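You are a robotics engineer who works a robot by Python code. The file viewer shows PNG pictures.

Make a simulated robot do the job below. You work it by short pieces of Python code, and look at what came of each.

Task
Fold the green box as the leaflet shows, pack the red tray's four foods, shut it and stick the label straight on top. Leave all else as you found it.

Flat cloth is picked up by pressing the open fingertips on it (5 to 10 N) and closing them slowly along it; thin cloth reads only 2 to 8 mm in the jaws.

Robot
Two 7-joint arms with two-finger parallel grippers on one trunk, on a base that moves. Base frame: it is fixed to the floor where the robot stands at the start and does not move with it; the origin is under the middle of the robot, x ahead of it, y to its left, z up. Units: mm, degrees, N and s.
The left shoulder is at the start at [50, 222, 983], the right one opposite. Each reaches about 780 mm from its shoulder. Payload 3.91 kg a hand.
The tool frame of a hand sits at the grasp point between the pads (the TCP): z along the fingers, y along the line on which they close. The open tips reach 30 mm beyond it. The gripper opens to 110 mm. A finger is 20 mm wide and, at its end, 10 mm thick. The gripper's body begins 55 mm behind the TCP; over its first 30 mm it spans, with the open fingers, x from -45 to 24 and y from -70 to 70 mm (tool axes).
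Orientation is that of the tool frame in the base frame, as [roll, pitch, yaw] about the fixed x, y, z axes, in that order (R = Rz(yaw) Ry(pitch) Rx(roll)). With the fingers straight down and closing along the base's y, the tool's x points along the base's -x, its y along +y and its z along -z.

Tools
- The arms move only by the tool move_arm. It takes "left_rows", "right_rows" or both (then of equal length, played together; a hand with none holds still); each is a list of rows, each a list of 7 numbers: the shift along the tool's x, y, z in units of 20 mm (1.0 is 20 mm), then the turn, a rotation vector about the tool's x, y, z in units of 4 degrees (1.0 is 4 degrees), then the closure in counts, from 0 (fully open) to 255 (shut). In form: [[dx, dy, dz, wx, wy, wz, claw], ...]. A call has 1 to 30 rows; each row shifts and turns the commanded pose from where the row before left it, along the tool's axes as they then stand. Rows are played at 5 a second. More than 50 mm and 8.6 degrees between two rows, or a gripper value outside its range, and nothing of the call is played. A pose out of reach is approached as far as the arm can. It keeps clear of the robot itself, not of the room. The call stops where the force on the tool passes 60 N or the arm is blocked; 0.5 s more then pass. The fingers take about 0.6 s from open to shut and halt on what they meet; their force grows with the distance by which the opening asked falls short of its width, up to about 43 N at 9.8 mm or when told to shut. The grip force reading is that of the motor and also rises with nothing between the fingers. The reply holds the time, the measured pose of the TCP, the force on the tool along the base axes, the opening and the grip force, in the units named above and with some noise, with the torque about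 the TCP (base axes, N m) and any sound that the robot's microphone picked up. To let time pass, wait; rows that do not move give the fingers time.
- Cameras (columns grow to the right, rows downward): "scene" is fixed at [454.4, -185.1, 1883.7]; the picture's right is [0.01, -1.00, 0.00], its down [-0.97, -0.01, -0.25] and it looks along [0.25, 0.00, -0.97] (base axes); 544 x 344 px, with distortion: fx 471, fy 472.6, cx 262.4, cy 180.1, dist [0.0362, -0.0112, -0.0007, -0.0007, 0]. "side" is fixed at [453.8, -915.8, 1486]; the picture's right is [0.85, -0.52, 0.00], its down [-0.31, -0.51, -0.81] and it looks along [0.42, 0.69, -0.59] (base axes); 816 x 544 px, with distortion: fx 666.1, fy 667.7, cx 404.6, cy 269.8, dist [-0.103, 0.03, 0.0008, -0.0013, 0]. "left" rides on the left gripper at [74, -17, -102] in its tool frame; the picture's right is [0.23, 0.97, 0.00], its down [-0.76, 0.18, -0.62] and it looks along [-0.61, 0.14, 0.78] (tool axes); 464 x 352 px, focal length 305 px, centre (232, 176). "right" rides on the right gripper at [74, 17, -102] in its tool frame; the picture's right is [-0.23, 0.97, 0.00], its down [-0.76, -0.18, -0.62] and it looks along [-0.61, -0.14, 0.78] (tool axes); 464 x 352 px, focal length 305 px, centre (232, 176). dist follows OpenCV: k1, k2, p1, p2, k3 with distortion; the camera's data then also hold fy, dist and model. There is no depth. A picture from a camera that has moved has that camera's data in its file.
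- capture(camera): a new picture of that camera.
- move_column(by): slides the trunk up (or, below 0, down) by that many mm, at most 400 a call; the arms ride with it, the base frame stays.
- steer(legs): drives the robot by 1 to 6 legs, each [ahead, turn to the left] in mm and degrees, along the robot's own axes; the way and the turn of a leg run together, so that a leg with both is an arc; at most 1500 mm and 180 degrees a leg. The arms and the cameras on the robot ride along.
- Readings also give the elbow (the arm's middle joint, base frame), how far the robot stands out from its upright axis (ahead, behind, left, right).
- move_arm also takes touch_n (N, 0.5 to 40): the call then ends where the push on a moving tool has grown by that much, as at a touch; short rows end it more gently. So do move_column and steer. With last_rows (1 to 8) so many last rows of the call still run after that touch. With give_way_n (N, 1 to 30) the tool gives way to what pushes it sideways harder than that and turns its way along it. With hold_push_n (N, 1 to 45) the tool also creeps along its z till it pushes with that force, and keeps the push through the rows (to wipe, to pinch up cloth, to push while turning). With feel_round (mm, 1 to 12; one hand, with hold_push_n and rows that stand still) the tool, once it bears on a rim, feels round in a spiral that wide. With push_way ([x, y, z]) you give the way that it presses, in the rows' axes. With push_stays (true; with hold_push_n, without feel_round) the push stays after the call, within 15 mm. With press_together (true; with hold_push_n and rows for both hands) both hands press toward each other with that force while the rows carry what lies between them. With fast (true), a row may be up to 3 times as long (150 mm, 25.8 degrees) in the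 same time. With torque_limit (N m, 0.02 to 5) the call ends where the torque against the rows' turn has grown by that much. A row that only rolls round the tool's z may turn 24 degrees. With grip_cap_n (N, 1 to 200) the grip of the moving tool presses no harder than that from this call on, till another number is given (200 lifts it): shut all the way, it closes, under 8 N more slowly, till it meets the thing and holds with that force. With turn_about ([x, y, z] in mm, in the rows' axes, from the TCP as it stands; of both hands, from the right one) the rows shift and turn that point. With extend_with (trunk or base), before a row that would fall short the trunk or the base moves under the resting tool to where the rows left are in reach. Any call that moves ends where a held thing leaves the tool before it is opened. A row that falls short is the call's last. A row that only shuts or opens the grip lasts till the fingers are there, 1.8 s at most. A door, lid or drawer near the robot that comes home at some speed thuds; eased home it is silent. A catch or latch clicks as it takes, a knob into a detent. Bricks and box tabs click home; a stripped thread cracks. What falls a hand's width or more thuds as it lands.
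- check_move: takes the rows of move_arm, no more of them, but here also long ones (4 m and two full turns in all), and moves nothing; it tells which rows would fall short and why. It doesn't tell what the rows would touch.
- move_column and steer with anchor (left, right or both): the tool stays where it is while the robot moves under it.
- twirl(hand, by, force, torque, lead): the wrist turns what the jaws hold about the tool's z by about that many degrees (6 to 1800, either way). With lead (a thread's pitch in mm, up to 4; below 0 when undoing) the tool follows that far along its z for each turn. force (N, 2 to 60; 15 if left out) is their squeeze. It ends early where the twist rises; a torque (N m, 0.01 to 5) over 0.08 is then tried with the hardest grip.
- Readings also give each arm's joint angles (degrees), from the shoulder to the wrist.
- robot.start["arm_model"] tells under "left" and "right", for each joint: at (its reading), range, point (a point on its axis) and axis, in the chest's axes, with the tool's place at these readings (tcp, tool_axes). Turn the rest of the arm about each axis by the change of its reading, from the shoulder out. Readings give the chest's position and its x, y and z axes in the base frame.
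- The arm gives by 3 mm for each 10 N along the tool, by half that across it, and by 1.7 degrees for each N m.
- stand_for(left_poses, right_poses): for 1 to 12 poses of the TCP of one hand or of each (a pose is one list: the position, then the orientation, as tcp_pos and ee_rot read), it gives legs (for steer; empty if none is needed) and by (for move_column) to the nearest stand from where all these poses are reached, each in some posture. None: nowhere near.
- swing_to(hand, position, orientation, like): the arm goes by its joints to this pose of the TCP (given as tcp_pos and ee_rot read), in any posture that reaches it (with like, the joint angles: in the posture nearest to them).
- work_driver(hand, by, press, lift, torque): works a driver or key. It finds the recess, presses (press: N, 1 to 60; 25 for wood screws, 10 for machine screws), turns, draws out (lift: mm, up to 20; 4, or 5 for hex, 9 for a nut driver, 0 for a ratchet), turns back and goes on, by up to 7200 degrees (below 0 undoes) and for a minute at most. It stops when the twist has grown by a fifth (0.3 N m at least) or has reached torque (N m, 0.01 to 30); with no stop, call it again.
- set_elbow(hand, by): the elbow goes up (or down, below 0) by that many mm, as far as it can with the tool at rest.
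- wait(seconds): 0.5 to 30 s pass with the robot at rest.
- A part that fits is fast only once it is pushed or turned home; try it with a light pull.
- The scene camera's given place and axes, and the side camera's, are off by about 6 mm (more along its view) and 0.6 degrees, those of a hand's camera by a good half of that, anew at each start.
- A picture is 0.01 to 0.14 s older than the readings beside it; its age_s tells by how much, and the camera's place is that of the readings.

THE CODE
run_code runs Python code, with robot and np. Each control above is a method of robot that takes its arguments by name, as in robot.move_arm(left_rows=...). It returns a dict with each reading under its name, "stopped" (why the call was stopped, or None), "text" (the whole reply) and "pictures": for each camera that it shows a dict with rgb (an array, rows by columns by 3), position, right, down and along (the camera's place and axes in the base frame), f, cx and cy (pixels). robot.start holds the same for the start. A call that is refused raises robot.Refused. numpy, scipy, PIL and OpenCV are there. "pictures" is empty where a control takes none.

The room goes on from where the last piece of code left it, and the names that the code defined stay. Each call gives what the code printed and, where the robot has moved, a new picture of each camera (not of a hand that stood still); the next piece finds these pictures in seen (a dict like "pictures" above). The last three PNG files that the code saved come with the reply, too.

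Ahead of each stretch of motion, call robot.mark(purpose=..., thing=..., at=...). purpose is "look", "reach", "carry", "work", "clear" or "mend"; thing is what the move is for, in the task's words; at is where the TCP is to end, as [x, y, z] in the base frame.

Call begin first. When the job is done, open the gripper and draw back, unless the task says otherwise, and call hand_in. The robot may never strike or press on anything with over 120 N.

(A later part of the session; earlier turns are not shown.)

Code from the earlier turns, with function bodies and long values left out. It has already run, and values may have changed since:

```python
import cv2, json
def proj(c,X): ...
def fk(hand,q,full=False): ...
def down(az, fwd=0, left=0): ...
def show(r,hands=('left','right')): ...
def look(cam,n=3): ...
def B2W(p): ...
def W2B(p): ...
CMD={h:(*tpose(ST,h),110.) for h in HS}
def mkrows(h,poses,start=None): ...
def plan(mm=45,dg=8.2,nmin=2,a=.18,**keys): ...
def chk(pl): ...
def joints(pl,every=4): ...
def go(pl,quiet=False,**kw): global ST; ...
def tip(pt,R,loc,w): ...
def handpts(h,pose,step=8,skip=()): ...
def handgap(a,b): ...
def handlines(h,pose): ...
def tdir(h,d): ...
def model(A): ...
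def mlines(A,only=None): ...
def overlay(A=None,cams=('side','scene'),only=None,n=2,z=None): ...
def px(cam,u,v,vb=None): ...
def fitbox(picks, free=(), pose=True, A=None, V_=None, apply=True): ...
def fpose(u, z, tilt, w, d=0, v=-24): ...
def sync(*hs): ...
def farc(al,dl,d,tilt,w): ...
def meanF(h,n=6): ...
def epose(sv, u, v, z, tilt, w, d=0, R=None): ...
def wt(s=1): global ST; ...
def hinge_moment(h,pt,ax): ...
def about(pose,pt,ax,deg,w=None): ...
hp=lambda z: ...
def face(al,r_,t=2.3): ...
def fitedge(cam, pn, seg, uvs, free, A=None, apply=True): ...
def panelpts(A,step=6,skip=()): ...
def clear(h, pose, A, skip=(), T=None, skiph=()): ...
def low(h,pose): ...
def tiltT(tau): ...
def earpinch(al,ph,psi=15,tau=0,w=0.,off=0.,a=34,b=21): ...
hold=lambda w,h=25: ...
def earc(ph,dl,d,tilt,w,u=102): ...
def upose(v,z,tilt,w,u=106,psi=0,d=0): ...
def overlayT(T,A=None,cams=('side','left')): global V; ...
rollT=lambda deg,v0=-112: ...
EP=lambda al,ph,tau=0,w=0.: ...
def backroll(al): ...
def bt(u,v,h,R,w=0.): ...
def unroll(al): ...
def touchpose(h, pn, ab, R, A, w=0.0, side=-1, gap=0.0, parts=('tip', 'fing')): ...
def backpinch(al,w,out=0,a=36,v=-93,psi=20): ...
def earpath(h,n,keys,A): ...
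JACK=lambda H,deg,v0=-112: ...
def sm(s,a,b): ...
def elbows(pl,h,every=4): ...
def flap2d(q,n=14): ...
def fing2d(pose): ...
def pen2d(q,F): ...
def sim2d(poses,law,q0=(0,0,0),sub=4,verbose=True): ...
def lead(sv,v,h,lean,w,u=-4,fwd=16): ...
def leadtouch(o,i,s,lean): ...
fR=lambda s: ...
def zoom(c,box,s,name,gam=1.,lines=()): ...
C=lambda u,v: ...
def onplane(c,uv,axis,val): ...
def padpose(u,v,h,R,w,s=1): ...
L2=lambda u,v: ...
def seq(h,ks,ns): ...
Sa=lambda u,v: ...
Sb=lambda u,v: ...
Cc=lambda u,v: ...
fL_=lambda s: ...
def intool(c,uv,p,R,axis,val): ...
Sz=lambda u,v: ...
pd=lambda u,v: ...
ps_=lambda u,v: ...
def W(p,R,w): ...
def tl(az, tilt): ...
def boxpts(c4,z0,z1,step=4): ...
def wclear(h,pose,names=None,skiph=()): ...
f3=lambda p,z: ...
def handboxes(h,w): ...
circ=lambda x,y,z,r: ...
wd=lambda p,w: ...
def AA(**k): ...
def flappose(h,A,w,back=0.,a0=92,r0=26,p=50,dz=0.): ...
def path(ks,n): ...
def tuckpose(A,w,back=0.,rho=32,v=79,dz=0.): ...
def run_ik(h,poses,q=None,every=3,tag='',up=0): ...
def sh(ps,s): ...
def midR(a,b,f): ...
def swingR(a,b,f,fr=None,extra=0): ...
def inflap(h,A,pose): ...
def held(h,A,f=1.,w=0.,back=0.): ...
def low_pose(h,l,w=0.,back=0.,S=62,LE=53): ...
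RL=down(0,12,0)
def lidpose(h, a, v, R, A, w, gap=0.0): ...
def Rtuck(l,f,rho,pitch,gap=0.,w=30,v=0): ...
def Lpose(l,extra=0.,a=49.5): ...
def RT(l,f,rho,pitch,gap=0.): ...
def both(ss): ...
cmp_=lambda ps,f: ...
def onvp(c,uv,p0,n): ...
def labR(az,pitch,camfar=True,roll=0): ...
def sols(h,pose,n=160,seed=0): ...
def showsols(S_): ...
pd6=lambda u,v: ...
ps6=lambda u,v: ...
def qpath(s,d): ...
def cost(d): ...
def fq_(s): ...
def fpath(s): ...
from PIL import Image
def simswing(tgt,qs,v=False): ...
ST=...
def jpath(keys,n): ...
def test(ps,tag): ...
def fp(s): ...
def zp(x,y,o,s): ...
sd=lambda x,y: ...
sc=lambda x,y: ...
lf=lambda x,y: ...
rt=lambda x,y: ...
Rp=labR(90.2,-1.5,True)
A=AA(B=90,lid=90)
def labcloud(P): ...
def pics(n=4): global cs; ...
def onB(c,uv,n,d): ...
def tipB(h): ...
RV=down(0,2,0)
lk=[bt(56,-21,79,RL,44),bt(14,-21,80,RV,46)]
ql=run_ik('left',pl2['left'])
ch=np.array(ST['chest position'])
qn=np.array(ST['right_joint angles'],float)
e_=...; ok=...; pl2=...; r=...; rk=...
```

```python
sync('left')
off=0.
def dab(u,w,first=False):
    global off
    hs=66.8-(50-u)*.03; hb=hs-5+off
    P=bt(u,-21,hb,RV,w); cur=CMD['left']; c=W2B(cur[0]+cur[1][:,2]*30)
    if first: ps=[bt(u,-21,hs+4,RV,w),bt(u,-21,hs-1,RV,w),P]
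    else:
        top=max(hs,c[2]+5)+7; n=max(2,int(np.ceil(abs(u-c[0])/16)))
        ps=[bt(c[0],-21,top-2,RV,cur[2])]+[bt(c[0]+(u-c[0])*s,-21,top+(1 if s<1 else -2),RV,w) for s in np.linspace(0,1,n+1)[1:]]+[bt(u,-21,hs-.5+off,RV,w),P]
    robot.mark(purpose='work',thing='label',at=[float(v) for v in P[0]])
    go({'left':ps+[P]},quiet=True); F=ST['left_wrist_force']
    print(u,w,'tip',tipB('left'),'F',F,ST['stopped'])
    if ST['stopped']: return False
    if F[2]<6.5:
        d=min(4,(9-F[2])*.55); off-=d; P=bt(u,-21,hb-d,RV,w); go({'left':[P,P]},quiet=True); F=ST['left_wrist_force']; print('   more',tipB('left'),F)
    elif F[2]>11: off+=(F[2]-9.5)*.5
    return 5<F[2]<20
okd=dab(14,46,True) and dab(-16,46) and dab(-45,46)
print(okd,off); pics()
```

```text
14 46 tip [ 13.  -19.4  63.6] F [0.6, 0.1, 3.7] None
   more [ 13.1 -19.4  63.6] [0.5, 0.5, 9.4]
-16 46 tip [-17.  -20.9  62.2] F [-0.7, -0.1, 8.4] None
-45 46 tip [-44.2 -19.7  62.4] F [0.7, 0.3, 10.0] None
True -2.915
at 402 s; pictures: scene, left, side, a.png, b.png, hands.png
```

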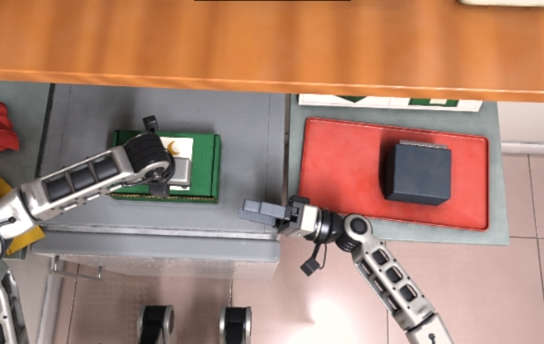

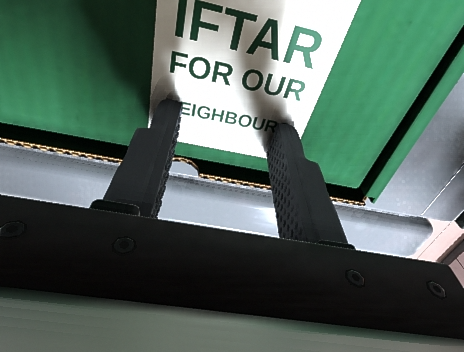

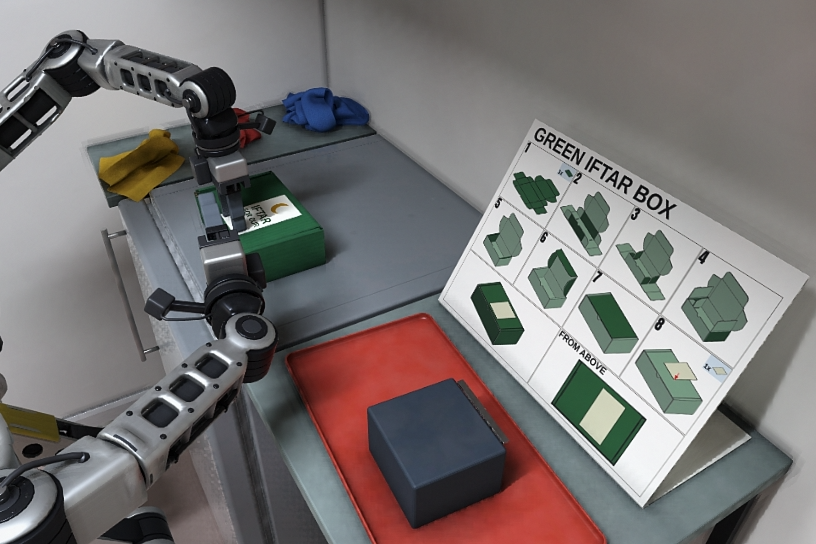

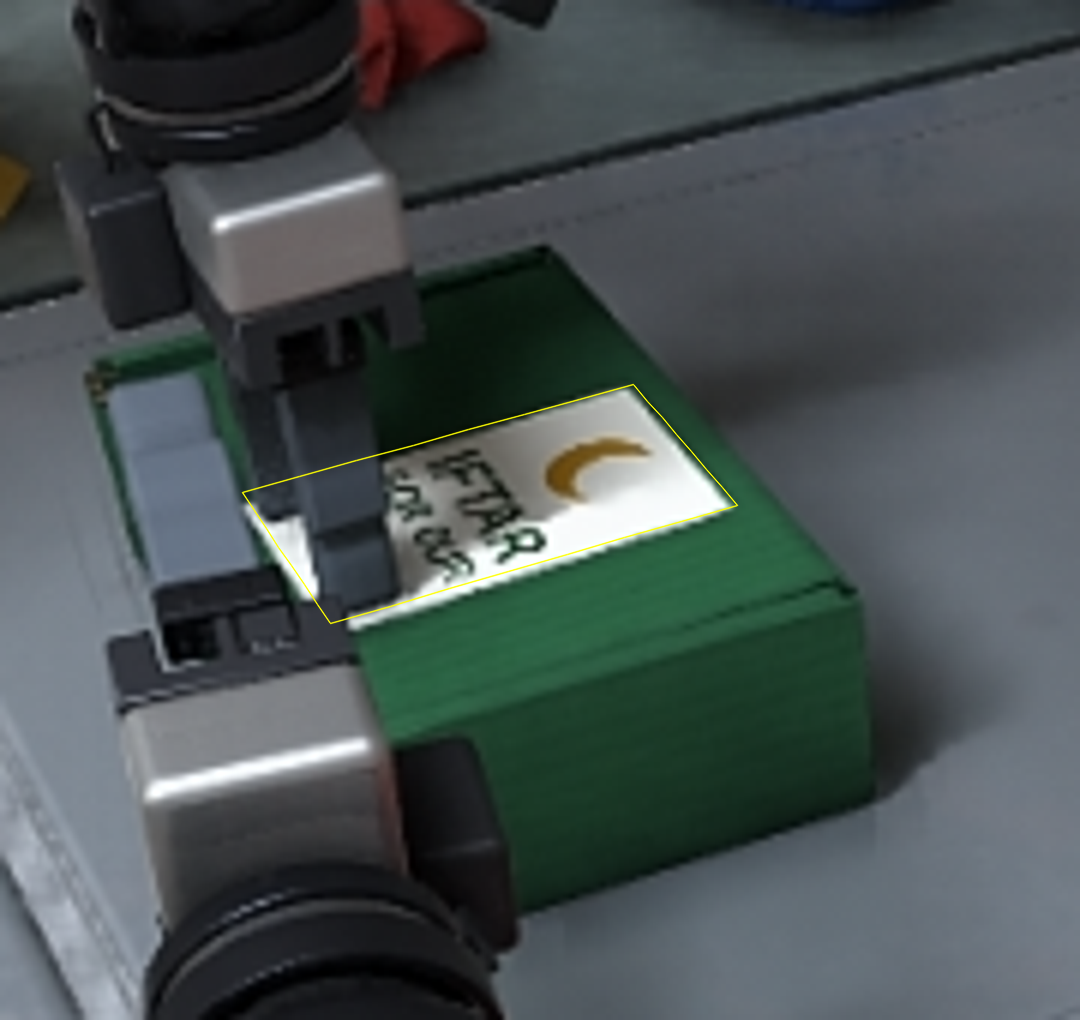

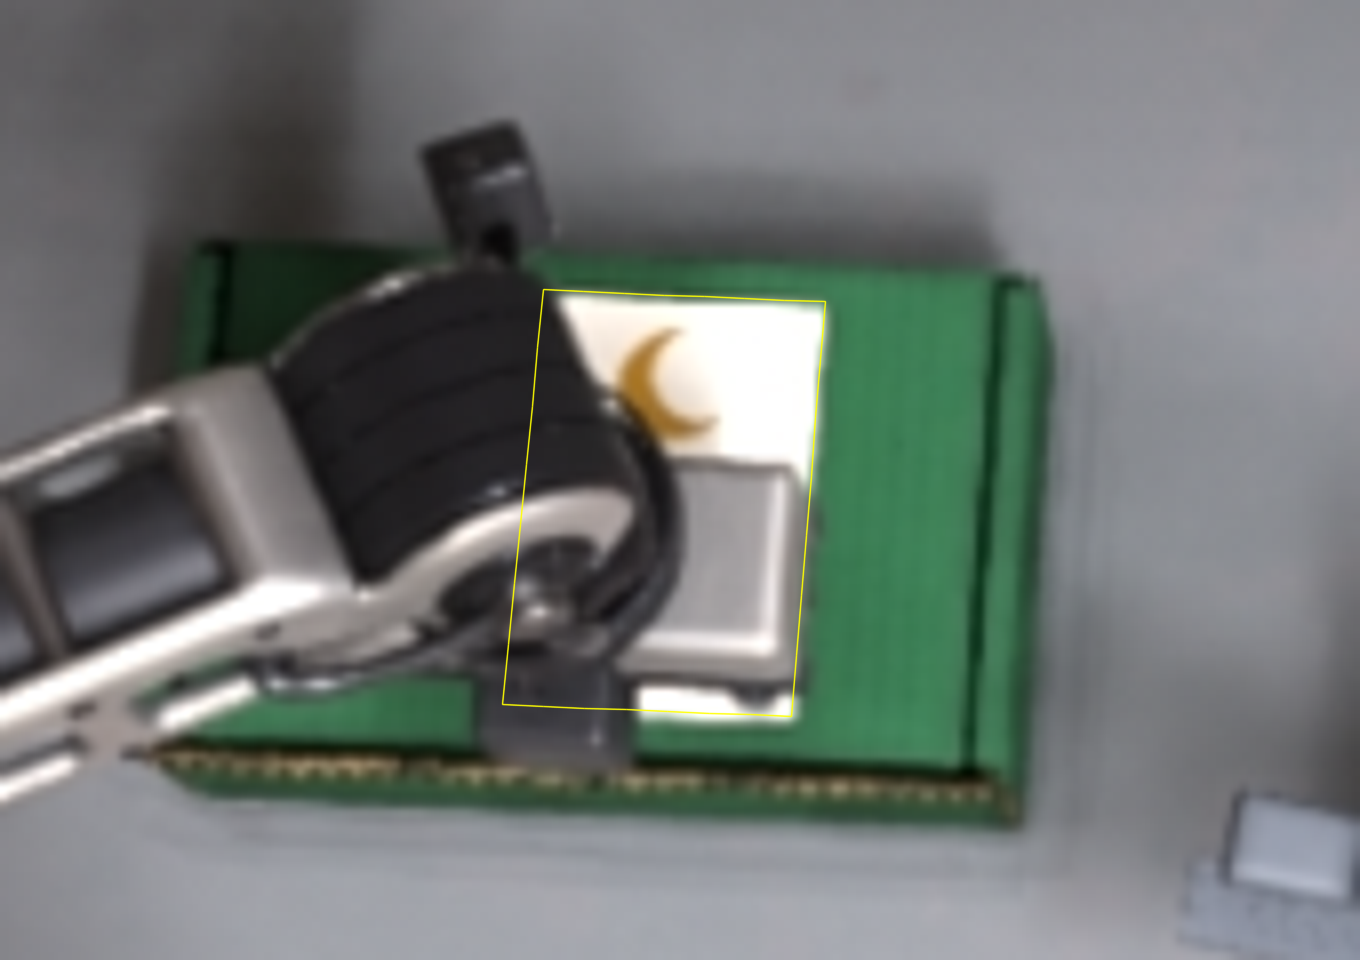

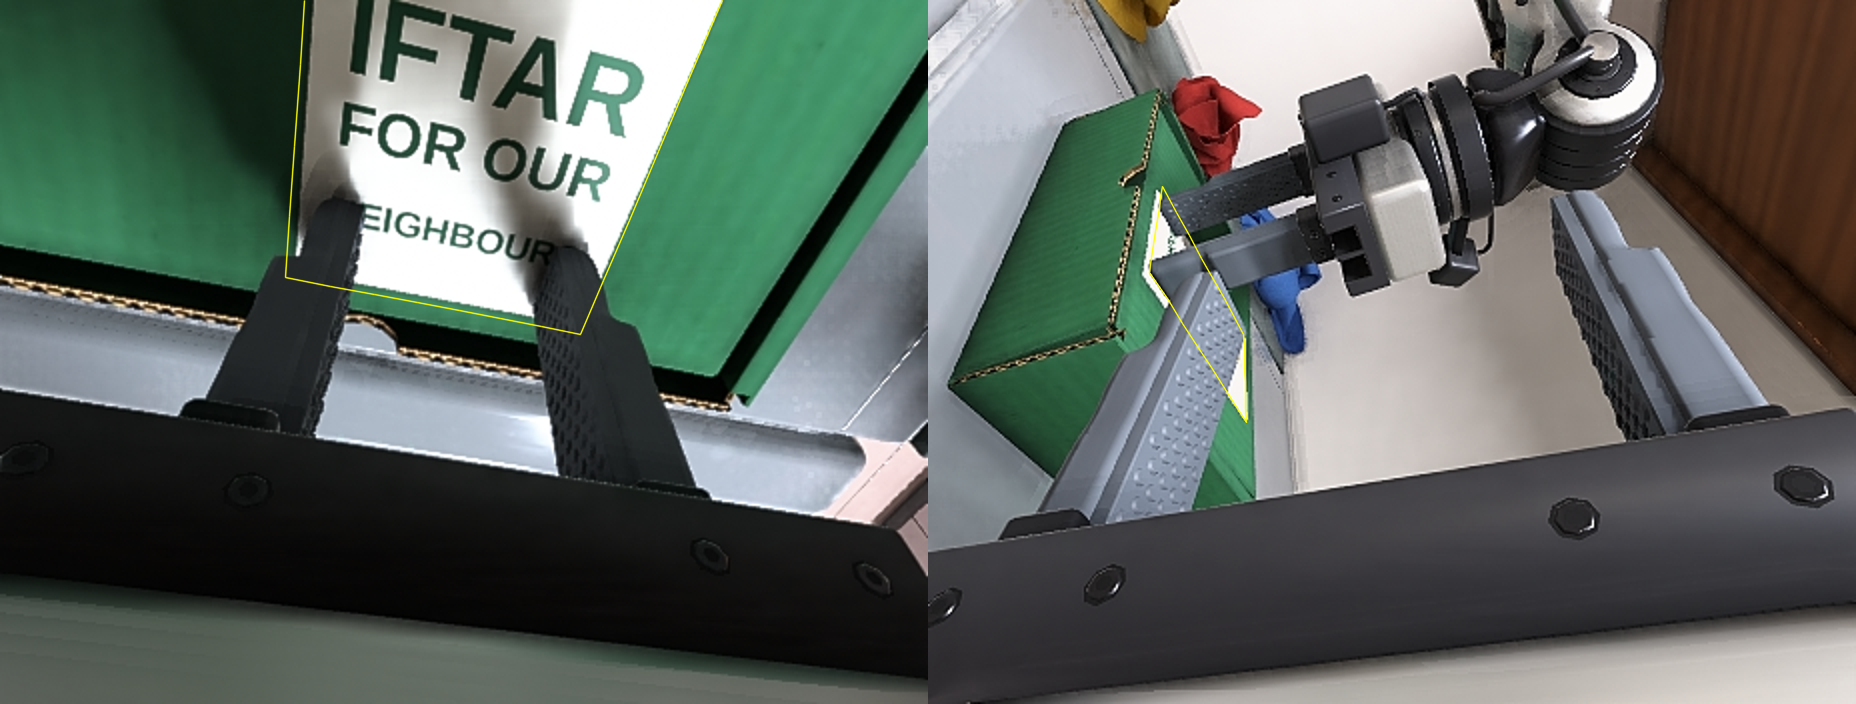

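```python
okd=dab(-36,8) and dab(0,8) and dab(38,8)
print(okd,off)
if okd:
    e_=bt(-85,170,190,down(0,15,0),80)
    pl3=plan(left=[bt(36,-19,90,RV,12),bt(5,30,145,down(0,6,0),50),e_],mm=40)
    r=robot.check_move(left_rows=mkrows('left',pl3['left'])); print(r['text']); run_ik('left',pl3['left'])
    top=max(np.vstack(list(handpts('left',p).values()))[:,2].max() for p in pl3['left']); print('top',top,[clear('left',p,A)[0][0] for p in pl3['left']])
    if 'every row' in r['text'] and top<1320:
        robot.mark(purpose='clear',thing='label',at=[float(v) for v in e_[0]])
        go(pl3)
pics()
```

```text
-36 8 tip [-37.1 -20.6  61.8] F [0.3, 1.4, 10.3] None
0 8 tip [  0.1 -18.9  63.9] F [0.0, 1.1, 10.3] None
38 8 tip [ 38.4 -20.3  66. ] F [-1.2, 1.0, 10.4] None
True -2.915
every row is in reach
 left 0 el [ 554.  194. 1107.] wr [ 767.    2. 1141.] [ 115.   -2. -108.   46.  -61.   93.   44.] 0.0
 left 3 el [ 527.  255. 1154.] wr [ 722.   51. 1215.] [ 125.   10. -105.   61.  -60.   96.   48.] 0.0
 left 6 el [ 478.  348. 1173.] wr [ 653.  130. 1248.] [ 135.   29. -104.   84.  -61.   96.   52.] 0.0
 left 9 el [ 432.  412. 1161.] wr [ 598.  196. 1255.] [ 141.   43. -104.   98.  -63.   98.   52.] 0.0
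top 1302.1616249866806 [1.4, 28.0, 55.0, 75.0, 88.2, 99.0, 110.4, 116.4, 120.6, 122.2]
  err left [0.9 0.9 2.7] 0.2
t 409.1 stopped: None
  left [ 648.   195.9 1074.3] [-179.9  -14.8   -1.1] F [0.1 0.5 0.4] M [ 0.01 -0.01 -0.01] w 79.3 g 0.0 q [ 141.   43. -104.   97.  -63.   98.   52.]
  chest [232.5, -1.0, 985.8] ["left joints allow a turn about the tool's z of: [230.0, -140.0]", 'stops so far: 1']
at 409 s; pictures: scene, left, side, a.png, b.png, hands.png
```

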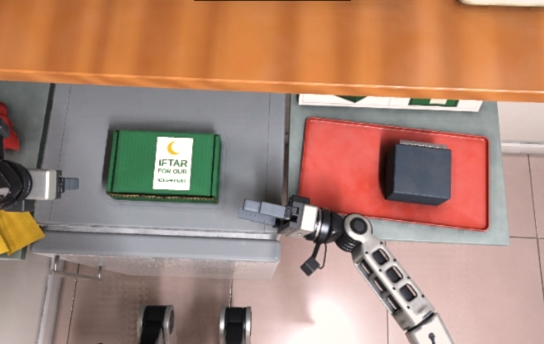

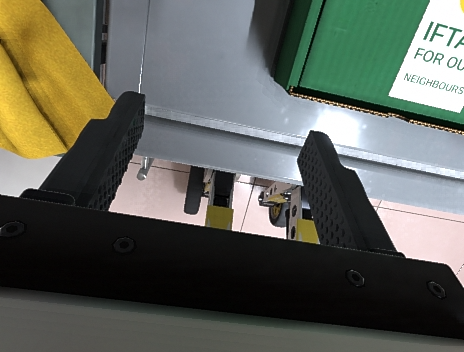

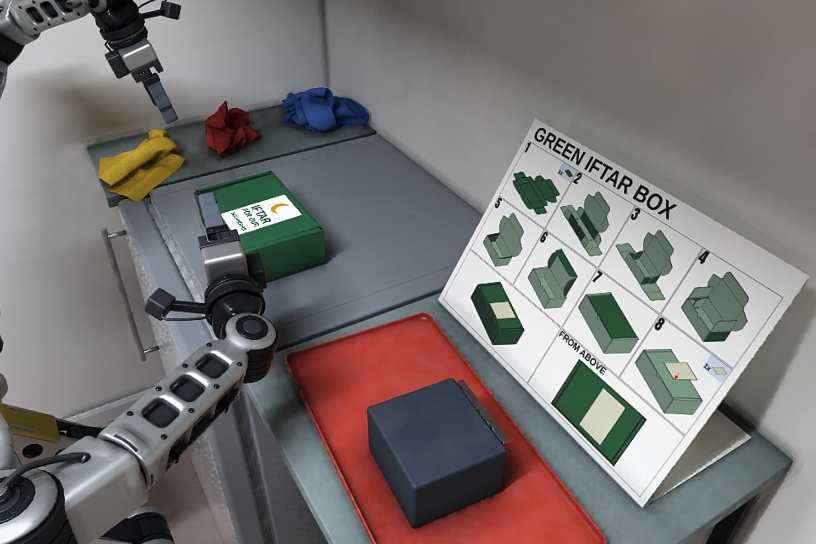

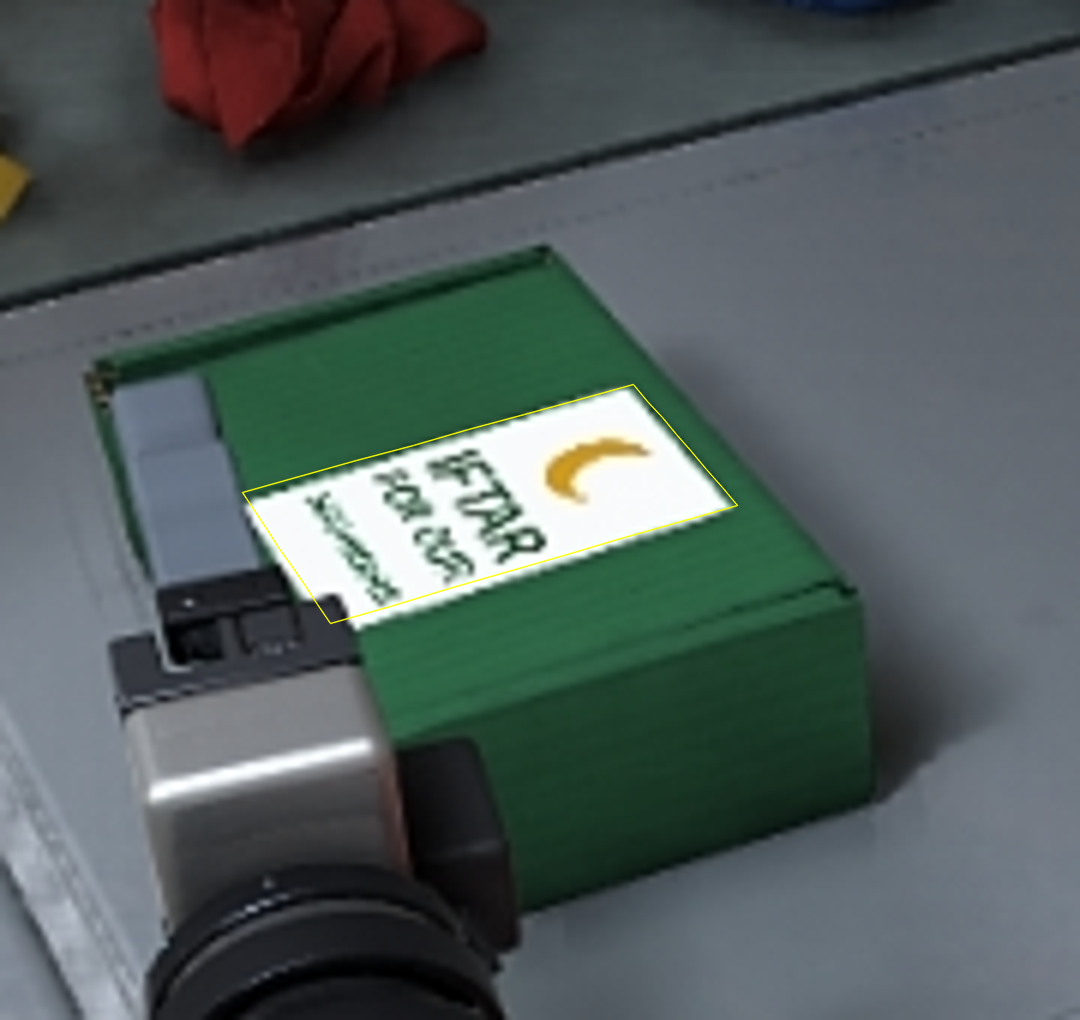

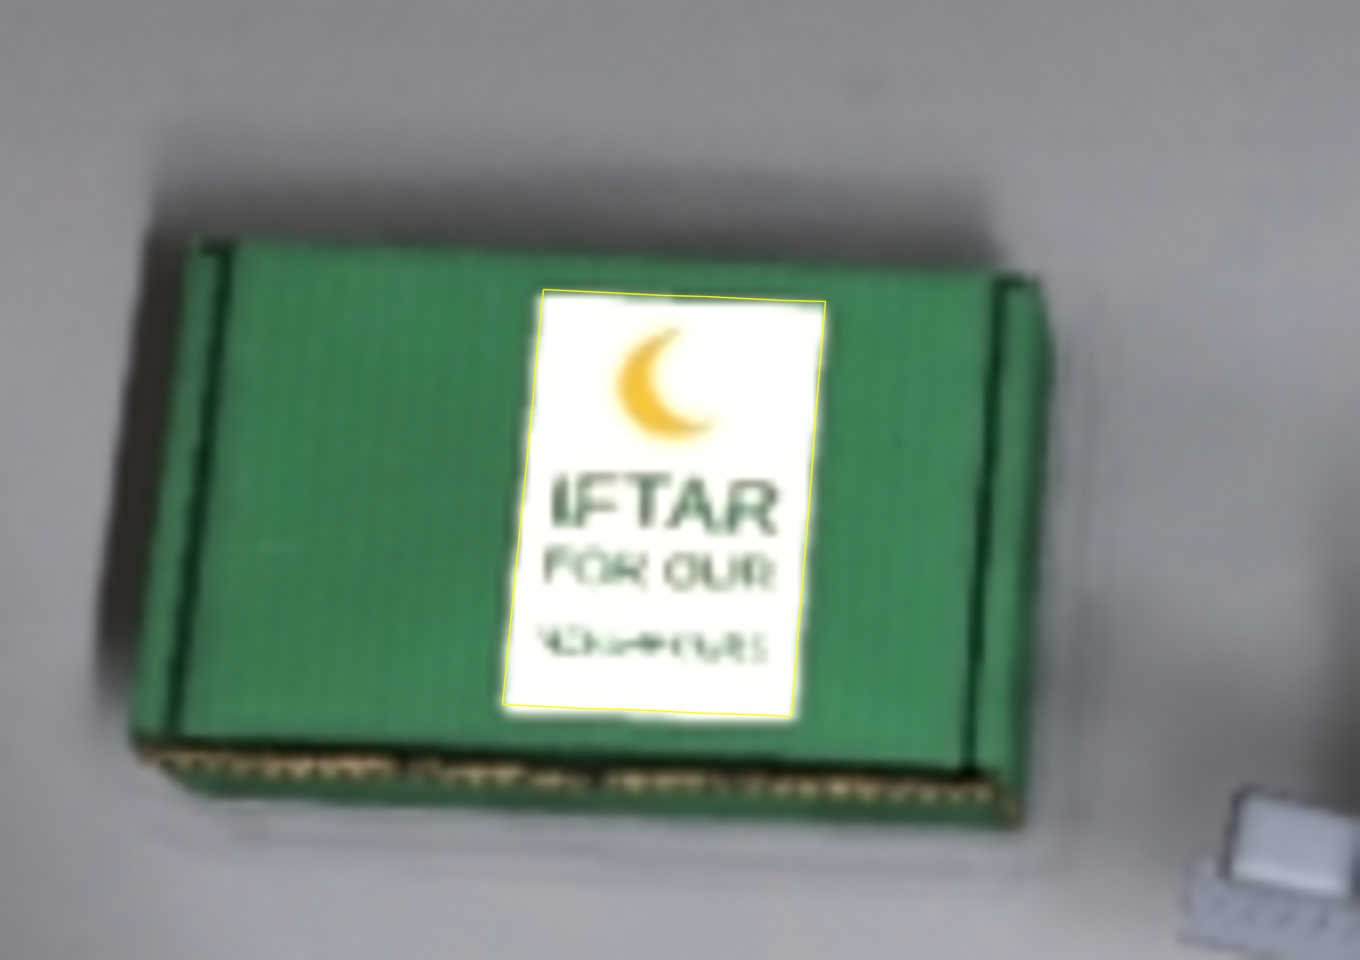

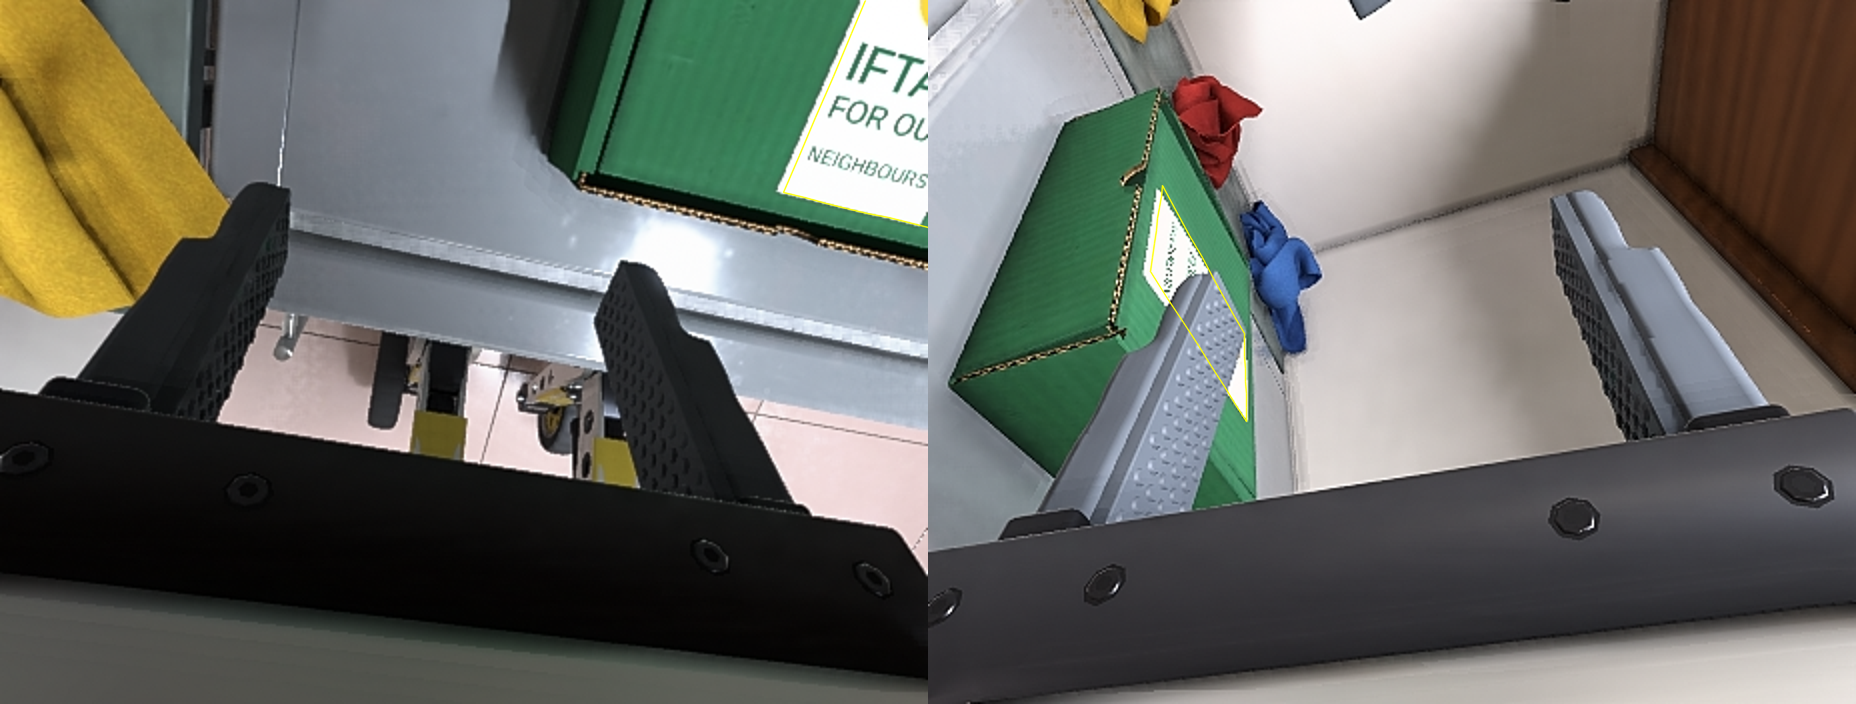

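```python
wt(3); show(ST)
c1=look('scene',6); c2=look('side',6)
# label outline from the scene camera, sub-pixel
s=8; x0,y0=90,100
im=cv2.resize(np.array(c1['rgb'][y0:220,x0:260],np.float32),None,fx=s,fy=s,interpolation=cv2.INTER_CUBIC)
m=(im[...,0]>165)&(im[...,1]>150); m[:270]=0; m[735:]=0; m[:,:470]=0; m[:,860:]=0
ct=max(cv2.findContours(m.astype(np.uint8),cv2.RETR_EXTERNAL,cv2.CHAIN_APPROX_NONE)[0],key=len)[:,0]
P=np.array([onB(c1,zp(x,y,(x0,y0),s),[-.04,0,1],63.8) for x,y in ct[::3]])
for n,sel,ax in (('left',(P[:,1]>10)&(abs(P[:,0])<45),0),('right',(P[:,1]<-50)&(abs(P[:,0])<45),0),('back',(P[:,0]>50)&(abs(P[:,1]+20)<28),1),('front',(P[:,0]<-50)&(abs(P[:,1]+20)<28),1)):
    k=np.polyfit(P[sel,ax],P[sel,1-ax],1); print(n,'angle',round(np.degrees(k[0])*(1 if ax==0 else -1),2),'at',P[sel,1-ax].mean().round(1))
# leaflet's top view, rectified, beside the real top view
src=np.array([[1160,718],[1290,833],[1230,930],[1103,805]],np.float32)/2-.25
H_=cv2.getPerspectiveTransform(src,np.array([[60,60],[60+229*3,60],[60+229*3,60+143*3],[60,60+143*3]],np.float32))
L1=cv2.warpPerspective(np.array(c2['rgb'],np.uint8),H_,(807,549),flags=cv2.INTER_CUBIC)
q=proj(c1,B2W(np.array([[70,114.5,66],[70,-114.5,66],[-73,-114.5,63],[-73,114.5,63.]]))).astype(np.float32)
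L2=cv2.warpPerspective(np.array(c1['rgb'],np.uint8),cv2.getPerspectiveTransform(q,np.array([[60,60],[60+229*3,60],[60+229*3,60+143*3],[60,60+143*3]],np.float32)),(807,549),flags=cv2.INTER_CUBIC)
Image.fromarray(np.vstack([L1,L2])).save('cmp.png')
s0=robot.start['pictures']
Image.fromarray(np.hstack([s0['side']['rgb'],np.array(c2['rgb'],np.uint8)])).save('side.png')
Image.fromarray(np.hstack([s0['scene']['rgb'],np.array(c1['rgb'],np.uint8)])).resize((1632,516)).save('scene.png')
```

```text
t 412.1 stopped: None
  left [ 648.2  195.6 1074.2] [-179.9  -14.8   -1.1] F [0.2 0.2 0.7] M [-0.02 -0.02  0.01] w 79.3 g 0.0 q [ 141.   43. -104.   97.  -63.   98.   52.]
  right [ 616.7 -178.5 1015.5] [8.090e+01 1.000e-01 1.707e+02] F [ 0.2  0.  -0.3] M [ 0.01 -0.03  0.04] w 80.5 g 0.2 q [ 128.   81. -131.  118. -159.  -48.  -17.]
  chest [232.5, -1.0, 985.8] ['stops so far: 1']
left angle -0.41 at 19.8
right angle 0.26 at -57.1
back angle -0.0 at 58.0
front angle -0.35 at -56.6
at 412 s; pictures: scene, side, cmp.png, side.png, scene.png
```

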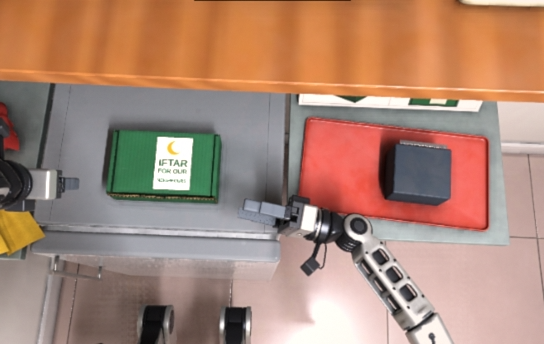

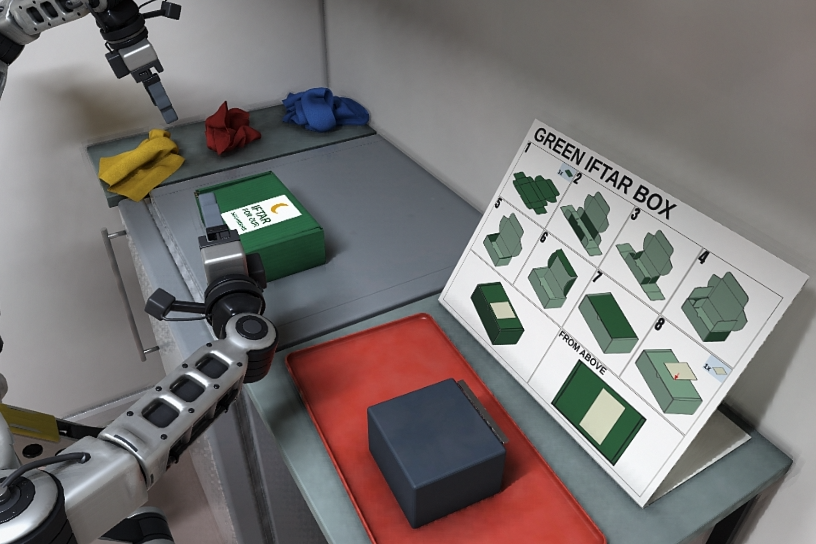

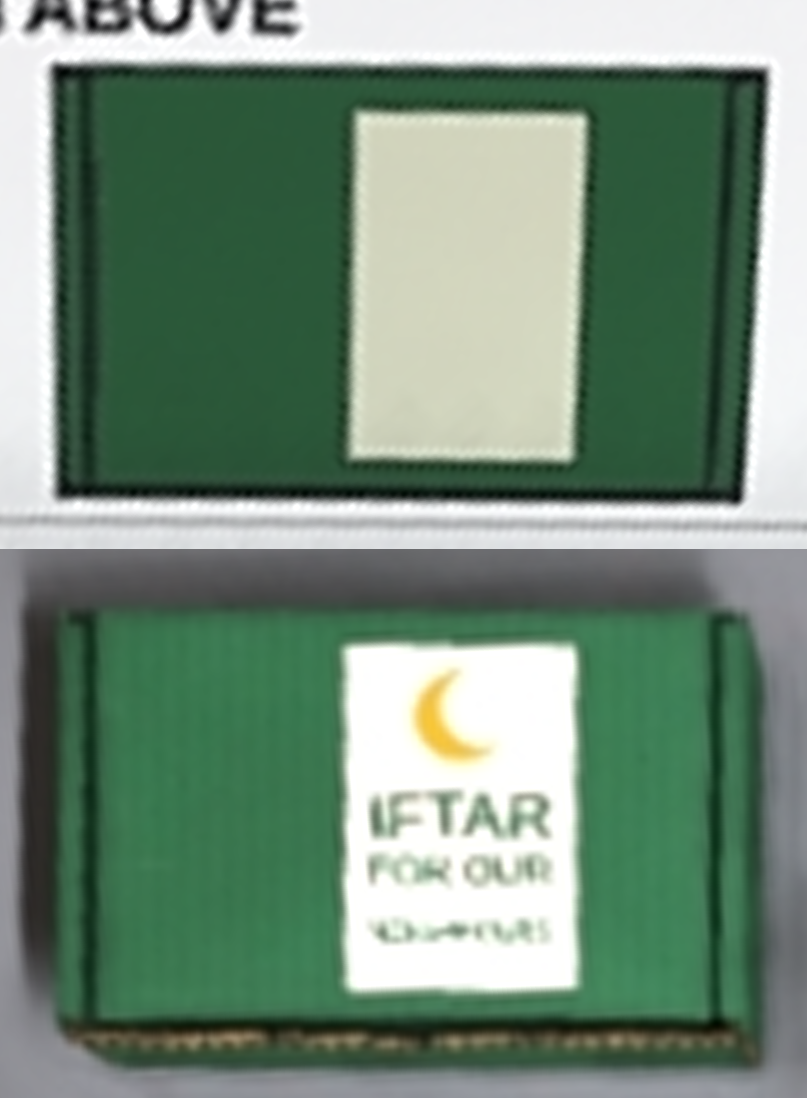

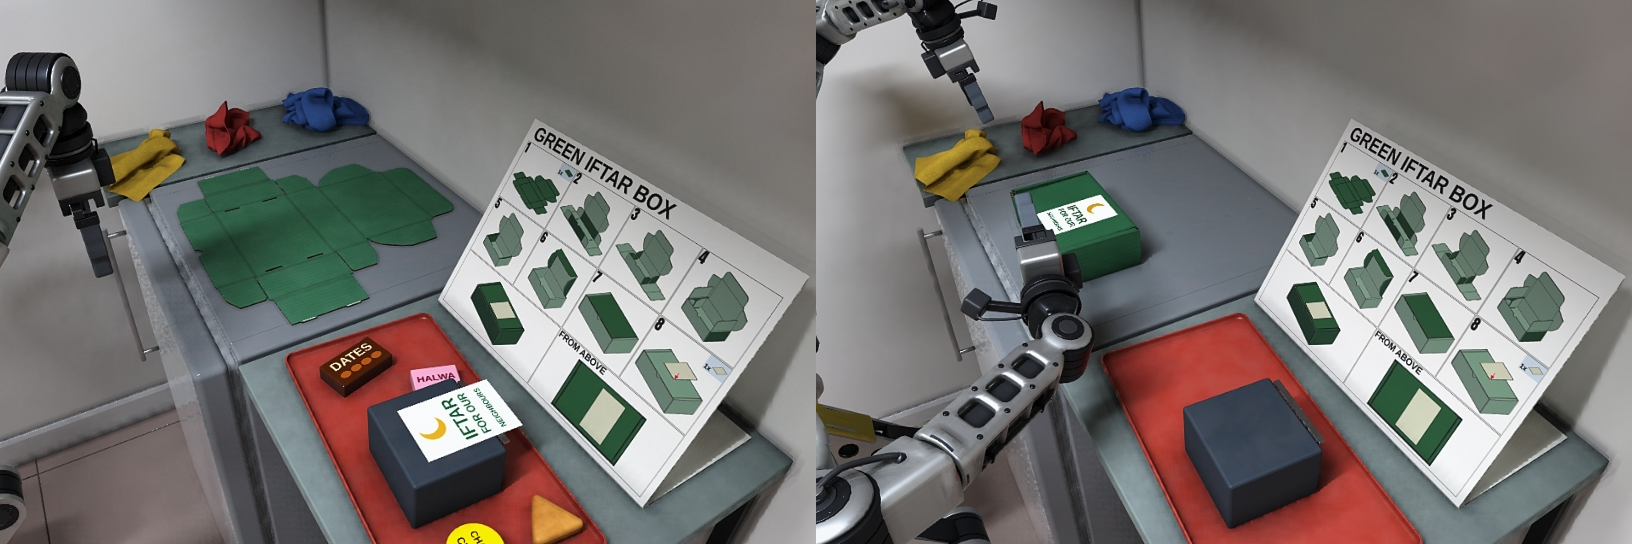

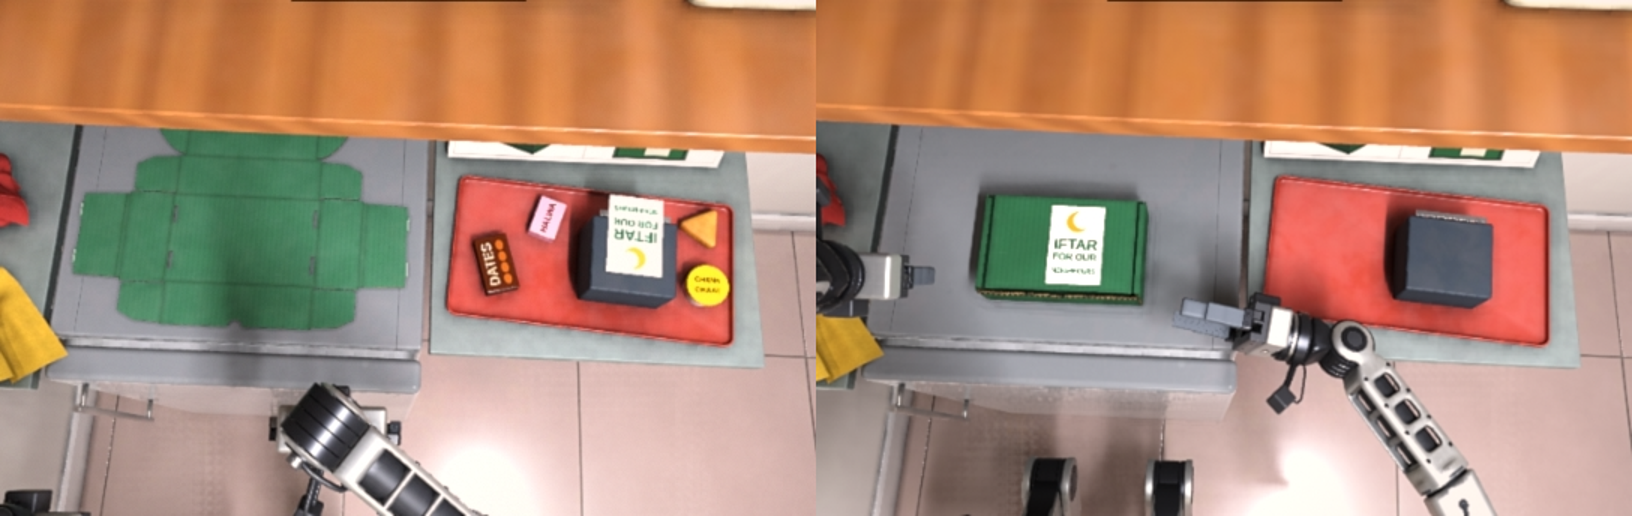

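Request:
hand_in()

```text
Handed in.
```

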